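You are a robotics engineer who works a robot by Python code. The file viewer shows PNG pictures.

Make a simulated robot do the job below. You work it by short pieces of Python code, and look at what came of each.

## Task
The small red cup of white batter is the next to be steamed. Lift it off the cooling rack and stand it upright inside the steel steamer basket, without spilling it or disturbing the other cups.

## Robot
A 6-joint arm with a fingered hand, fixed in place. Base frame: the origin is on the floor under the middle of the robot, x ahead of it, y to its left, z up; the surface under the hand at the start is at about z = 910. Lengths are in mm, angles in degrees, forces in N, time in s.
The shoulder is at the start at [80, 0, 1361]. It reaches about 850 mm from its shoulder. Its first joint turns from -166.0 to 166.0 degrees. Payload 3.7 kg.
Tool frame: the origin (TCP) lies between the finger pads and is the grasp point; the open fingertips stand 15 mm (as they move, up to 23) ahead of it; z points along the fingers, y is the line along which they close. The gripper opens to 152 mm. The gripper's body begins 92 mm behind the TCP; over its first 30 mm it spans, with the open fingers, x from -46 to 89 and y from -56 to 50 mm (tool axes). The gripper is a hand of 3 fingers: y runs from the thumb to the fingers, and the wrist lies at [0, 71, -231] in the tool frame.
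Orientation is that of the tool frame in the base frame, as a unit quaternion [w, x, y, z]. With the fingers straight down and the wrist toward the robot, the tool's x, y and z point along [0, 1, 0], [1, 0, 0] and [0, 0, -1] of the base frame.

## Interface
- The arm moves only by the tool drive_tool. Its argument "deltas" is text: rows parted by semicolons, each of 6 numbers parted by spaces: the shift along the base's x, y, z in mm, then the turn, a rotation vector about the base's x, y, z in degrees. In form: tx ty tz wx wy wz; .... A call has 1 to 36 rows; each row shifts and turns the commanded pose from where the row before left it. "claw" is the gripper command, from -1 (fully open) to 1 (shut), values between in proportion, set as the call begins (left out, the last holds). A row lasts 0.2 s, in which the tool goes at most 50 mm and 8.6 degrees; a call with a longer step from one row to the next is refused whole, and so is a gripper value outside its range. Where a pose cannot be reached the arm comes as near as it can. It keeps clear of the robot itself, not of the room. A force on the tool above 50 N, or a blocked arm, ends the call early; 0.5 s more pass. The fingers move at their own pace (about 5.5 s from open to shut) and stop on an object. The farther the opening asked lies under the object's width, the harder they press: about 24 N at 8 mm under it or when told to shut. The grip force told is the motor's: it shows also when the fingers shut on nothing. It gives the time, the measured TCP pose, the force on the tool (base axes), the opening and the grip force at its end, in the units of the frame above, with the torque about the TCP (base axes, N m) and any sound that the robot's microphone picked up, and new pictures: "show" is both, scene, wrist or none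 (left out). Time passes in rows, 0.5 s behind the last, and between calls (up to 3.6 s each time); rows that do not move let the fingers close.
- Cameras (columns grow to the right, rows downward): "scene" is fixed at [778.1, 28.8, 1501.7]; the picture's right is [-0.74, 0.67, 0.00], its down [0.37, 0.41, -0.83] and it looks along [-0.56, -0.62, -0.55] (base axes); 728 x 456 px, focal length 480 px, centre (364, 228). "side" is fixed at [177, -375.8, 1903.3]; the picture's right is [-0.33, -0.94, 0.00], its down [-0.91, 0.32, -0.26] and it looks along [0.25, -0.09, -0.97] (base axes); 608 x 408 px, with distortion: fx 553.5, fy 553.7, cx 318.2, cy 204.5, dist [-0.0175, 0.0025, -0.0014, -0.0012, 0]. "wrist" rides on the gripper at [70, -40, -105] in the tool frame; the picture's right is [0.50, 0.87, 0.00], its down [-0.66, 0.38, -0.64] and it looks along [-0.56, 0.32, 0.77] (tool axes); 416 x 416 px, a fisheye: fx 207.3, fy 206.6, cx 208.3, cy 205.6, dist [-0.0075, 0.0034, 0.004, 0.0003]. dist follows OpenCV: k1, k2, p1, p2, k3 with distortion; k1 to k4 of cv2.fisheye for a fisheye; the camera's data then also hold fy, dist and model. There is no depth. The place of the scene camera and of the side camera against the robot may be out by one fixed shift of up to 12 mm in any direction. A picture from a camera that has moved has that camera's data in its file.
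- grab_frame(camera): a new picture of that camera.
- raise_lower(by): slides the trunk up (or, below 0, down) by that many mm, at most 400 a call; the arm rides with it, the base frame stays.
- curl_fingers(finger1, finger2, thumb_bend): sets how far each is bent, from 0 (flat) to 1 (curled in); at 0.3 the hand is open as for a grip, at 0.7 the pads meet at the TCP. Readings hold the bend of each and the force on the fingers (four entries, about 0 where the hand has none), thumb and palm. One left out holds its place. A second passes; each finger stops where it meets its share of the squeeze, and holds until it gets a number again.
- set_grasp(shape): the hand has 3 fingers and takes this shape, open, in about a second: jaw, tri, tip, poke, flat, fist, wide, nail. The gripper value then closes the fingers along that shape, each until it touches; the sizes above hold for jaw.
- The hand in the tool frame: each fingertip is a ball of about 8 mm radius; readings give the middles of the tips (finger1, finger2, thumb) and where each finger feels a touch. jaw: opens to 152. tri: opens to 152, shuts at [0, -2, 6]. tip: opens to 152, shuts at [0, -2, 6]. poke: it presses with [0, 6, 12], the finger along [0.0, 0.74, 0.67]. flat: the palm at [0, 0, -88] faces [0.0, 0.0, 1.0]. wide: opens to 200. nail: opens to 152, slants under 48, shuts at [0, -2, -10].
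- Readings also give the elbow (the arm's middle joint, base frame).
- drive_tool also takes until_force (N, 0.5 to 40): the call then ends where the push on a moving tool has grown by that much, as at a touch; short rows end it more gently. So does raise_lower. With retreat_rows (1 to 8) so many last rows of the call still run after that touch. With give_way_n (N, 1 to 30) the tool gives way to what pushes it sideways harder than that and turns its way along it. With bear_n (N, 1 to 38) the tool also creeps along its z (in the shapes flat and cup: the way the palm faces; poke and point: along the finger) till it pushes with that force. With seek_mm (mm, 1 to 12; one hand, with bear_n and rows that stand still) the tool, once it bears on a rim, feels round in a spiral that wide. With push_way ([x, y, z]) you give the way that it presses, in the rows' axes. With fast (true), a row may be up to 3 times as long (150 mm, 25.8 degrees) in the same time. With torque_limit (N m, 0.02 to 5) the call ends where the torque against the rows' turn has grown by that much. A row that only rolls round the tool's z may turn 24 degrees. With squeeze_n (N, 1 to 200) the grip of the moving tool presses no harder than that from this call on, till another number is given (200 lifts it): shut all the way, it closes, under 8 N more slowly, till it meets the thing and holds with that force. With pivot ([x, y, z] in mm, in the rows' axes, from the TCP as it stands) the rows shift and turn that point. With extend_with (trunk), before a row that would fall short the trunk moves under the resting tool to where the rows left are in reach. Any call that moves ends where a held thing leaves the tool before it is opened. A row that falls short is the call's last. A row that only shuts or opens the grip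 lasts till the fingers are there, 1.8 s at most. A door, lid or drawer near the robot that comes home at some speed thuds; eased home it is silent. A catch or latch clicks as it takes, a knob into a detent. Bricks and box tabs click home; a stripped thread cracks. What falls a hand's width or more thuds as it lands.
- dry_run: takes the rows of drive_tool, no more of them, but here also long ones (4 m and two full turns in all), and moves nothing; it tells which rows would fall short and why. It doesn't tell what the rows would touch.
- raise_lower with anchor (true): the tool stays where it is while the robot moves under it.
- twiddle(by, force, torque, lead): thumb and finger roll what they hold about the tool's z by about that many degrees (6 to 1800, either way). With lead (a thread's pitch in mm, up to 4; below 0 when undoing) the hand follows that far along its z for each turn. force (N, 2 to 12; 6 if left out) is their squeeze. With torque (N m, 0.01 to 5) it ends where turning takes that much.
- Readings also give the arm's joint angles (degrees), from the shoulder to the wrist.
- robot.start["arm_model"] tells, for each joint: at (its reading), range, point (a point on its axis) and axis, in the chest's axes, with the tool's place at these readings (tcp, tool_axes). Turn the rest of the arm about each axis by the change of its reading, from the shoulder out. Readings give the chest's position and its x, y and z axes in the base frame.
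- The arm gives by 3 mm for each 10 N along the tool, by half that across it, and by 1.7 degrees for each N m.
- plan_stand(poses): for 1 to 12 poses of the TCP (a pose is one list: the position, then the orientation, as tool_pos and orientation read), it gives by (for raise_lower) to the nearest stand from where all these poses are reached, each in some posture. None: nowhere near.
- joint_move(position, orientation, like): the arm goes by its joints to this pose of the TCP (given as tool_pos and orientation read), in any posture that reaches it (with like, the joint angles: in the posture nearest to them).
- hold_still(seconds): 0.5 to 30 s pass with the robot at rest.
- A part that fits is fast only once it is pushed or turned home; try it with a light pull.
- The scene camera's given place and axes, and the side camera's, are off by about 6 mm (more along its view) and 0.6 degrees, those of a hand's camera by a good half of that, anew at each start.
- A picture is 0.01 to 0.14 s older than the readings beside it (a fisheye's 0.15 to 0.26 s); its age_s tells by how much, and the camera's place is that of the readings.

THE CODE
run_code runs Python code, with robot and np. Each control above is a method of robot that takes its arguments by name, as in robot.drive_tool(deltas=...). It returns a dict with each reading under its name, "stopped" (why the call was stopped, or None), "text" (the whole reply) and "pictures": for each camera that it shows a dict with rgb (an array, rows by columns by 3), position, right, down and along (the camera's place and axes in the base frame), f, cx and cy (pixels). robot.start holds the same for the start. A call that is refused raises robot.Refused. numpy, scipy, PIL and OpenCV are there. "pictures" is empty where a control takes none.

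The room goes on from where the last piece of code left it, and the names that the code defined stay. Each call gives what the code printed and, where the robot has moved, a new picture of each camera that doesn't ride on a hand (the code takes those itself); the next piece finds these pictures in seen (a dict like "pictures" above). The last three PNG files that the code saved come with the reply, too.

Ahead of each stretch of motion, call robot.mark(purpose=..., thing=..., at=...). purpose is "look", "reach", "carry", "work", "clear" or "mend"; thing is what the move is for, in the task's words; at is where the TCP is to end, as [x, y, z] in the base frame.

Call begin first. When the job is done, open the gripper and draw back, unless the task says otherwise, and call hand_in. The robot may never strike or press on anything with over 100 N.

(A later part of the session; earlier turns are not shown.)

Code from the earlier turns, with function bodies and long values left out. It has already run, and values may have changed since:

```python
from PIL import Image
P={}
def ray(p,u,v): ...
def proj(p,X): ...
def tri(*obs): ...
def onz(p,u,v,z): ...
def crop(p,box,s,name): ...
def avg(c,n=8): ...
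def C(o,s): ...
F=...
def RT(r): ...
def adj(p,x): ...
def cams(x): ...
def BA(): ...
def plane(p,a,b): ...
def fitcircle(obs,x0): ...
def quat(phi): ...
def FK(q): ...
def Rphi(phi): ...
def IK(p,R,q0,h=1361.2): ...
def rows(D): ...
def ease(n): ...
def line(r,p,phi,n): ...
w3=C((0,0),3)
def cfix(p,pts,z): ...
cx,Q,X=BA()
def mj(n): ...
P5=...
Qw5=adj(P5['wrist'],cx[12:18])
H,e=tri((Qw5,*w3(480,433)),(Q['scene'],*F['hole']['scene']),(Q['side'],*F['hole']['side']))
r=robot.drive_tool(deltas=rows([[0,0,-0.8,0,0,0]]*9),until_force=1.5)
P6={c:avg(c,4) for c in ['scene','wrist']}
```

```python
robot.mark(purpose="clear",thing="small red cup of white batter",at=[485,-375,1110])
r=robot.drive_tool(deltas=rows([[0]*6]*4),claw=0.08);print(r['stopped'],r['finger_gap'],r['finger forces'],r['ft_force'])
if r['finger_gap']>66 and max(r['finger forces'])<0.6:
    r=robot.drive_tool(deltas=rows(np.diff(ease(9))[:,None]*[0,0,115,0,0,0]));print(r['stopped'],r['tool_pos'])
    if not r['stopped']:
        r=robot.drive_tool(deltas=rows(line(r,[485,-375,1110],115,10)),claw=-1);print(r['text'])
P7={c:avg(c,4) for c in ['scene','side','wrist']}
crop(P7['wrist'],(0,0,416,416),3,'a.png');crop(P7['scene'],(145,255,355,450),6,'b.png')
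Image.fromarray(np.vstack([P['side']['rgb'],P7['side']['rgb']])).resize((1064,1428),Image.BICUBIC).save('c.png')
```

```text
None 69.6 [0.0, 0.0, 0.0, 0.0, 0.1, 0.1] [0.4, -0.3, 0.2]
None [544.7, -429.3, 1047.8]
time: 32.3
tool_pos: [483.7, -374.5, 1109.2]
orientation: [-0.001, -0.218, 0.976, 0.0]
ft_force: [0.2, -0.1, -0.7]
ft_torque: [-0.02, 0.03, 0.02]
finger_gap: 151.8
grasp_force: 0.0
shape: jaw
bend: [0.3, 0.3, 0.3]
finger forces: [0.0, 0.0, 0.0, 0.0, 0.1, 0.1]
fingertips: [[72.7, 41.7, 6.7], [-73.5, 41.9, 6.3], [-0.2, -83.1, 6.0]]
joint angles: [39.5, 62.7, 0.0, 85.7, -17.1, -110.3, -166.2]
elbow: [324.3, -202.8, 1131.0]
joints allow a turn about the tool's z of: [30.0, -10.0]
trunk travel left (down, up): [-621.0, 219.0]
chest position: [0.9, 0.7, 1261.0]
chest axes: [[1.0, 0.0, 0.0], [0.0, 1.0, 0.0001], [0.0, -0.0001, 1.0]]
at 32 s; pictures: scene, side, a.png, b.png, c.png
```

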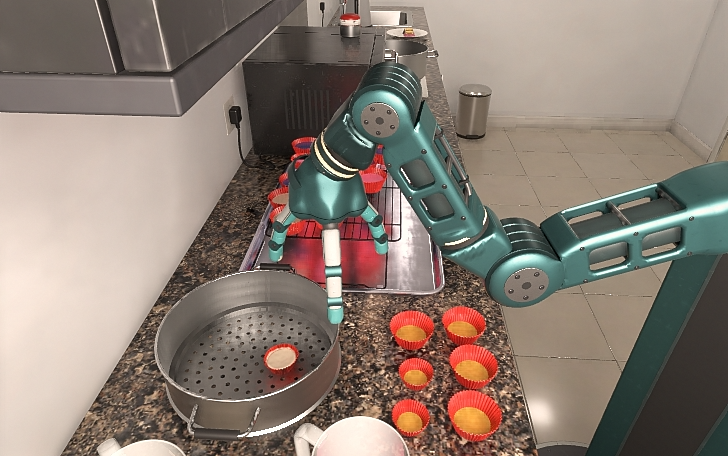

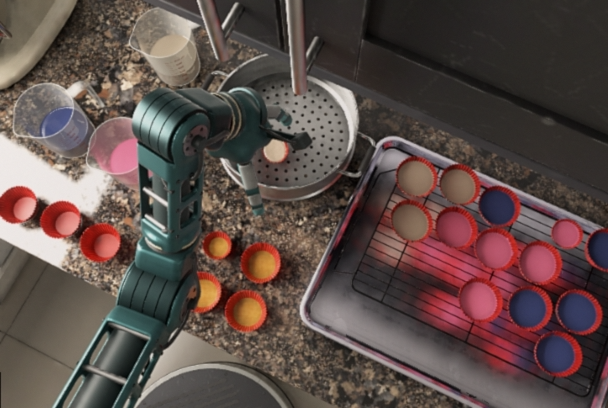

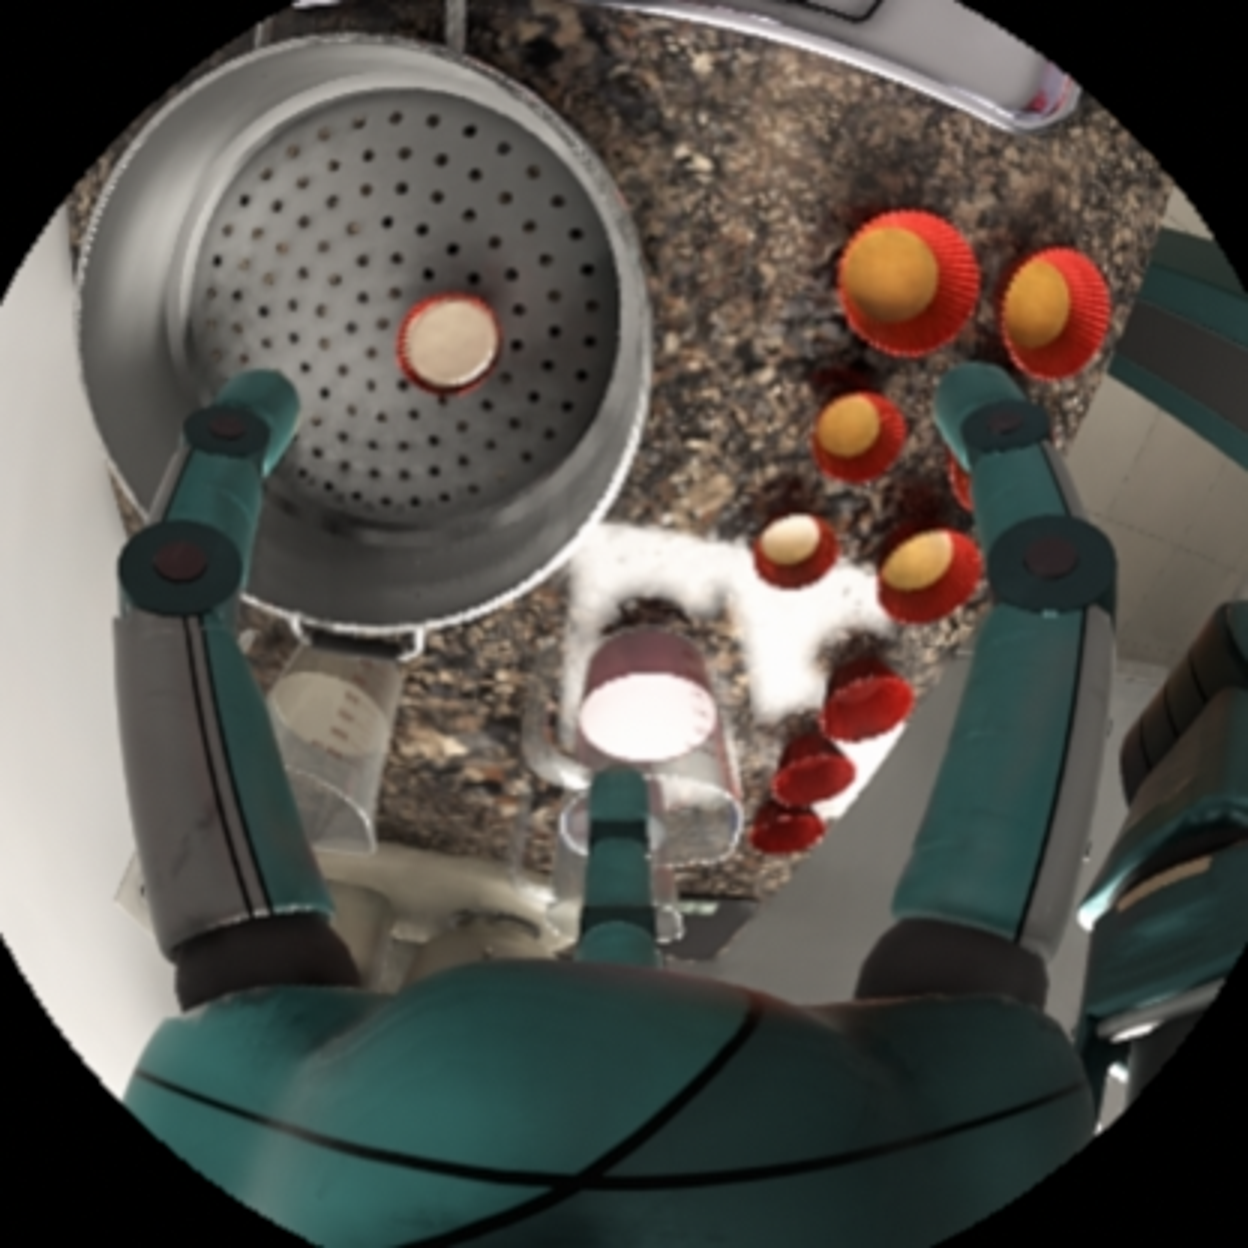

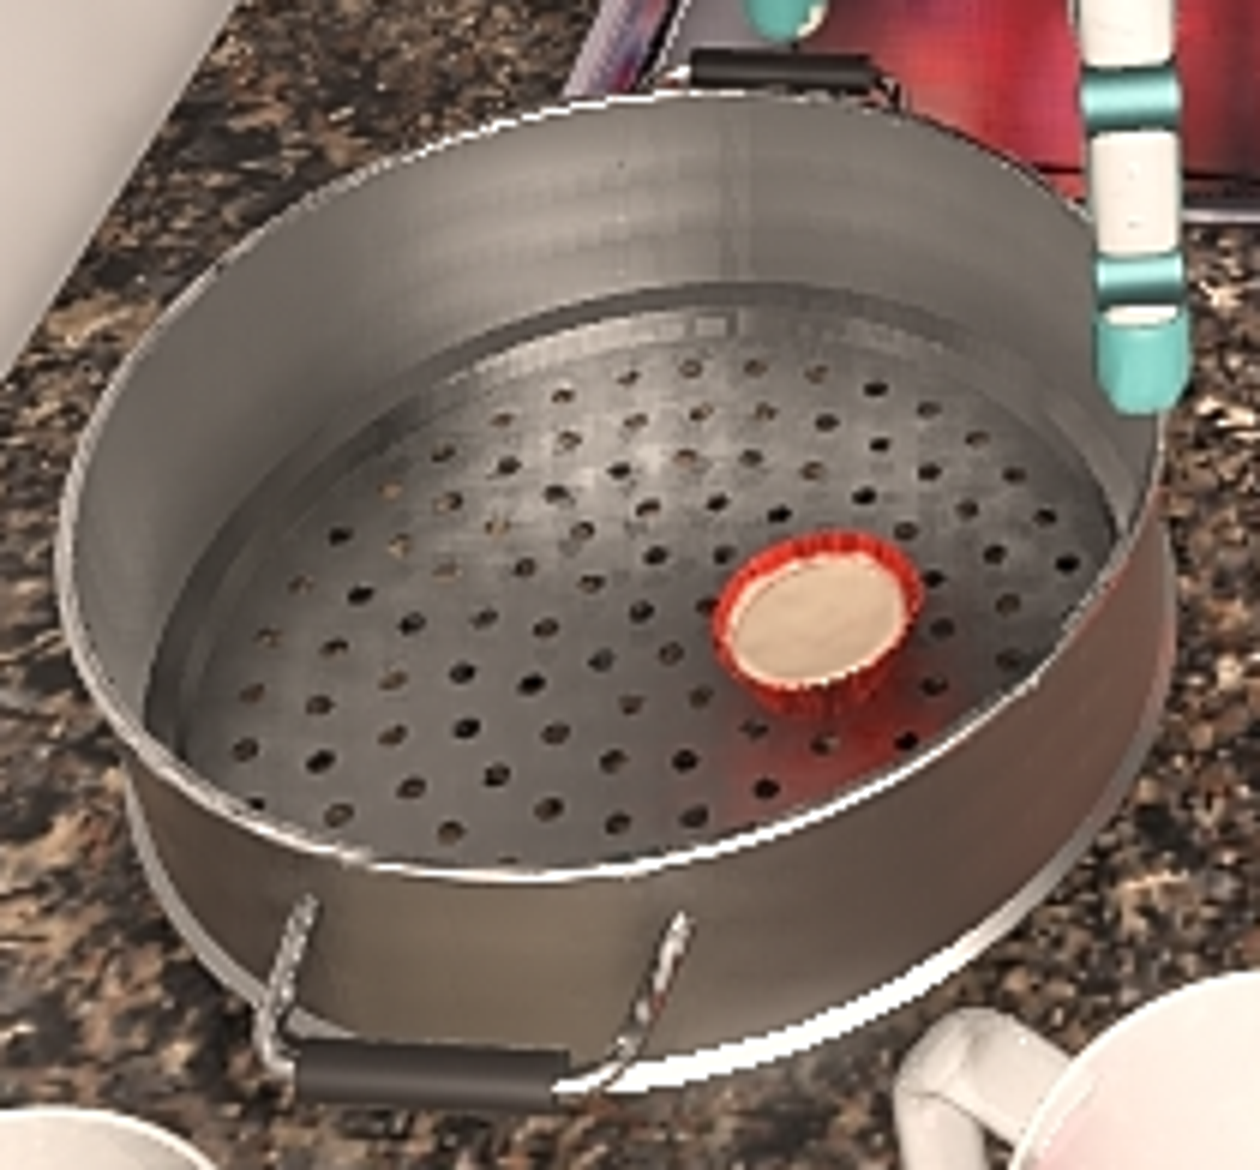

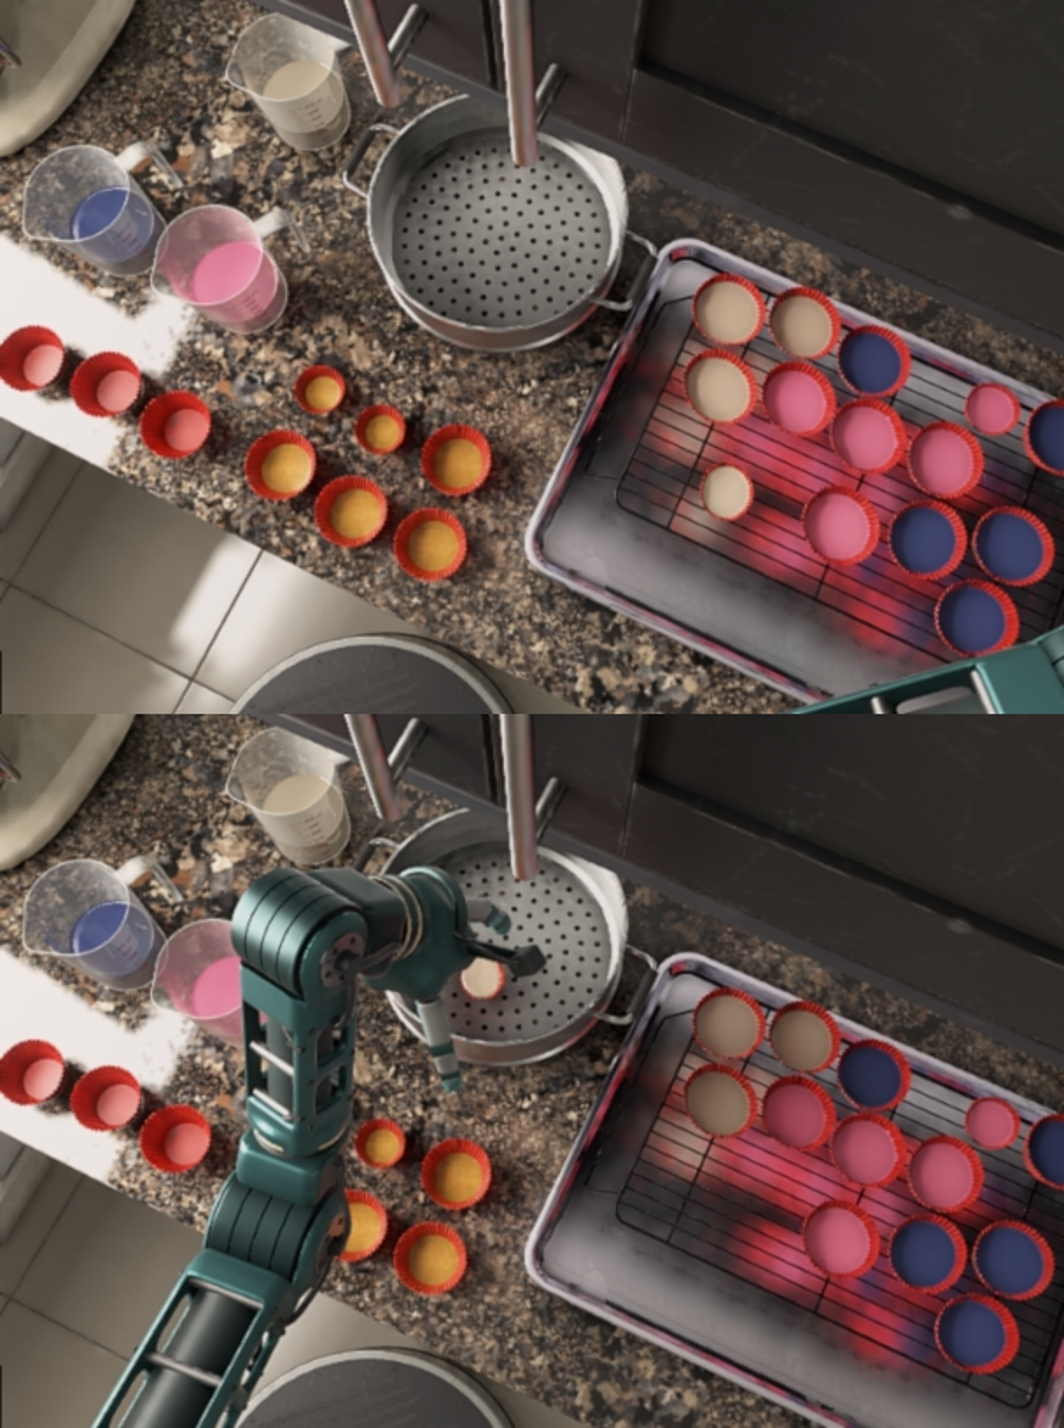

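Request:
hand_in()

```text
Handed in.
```

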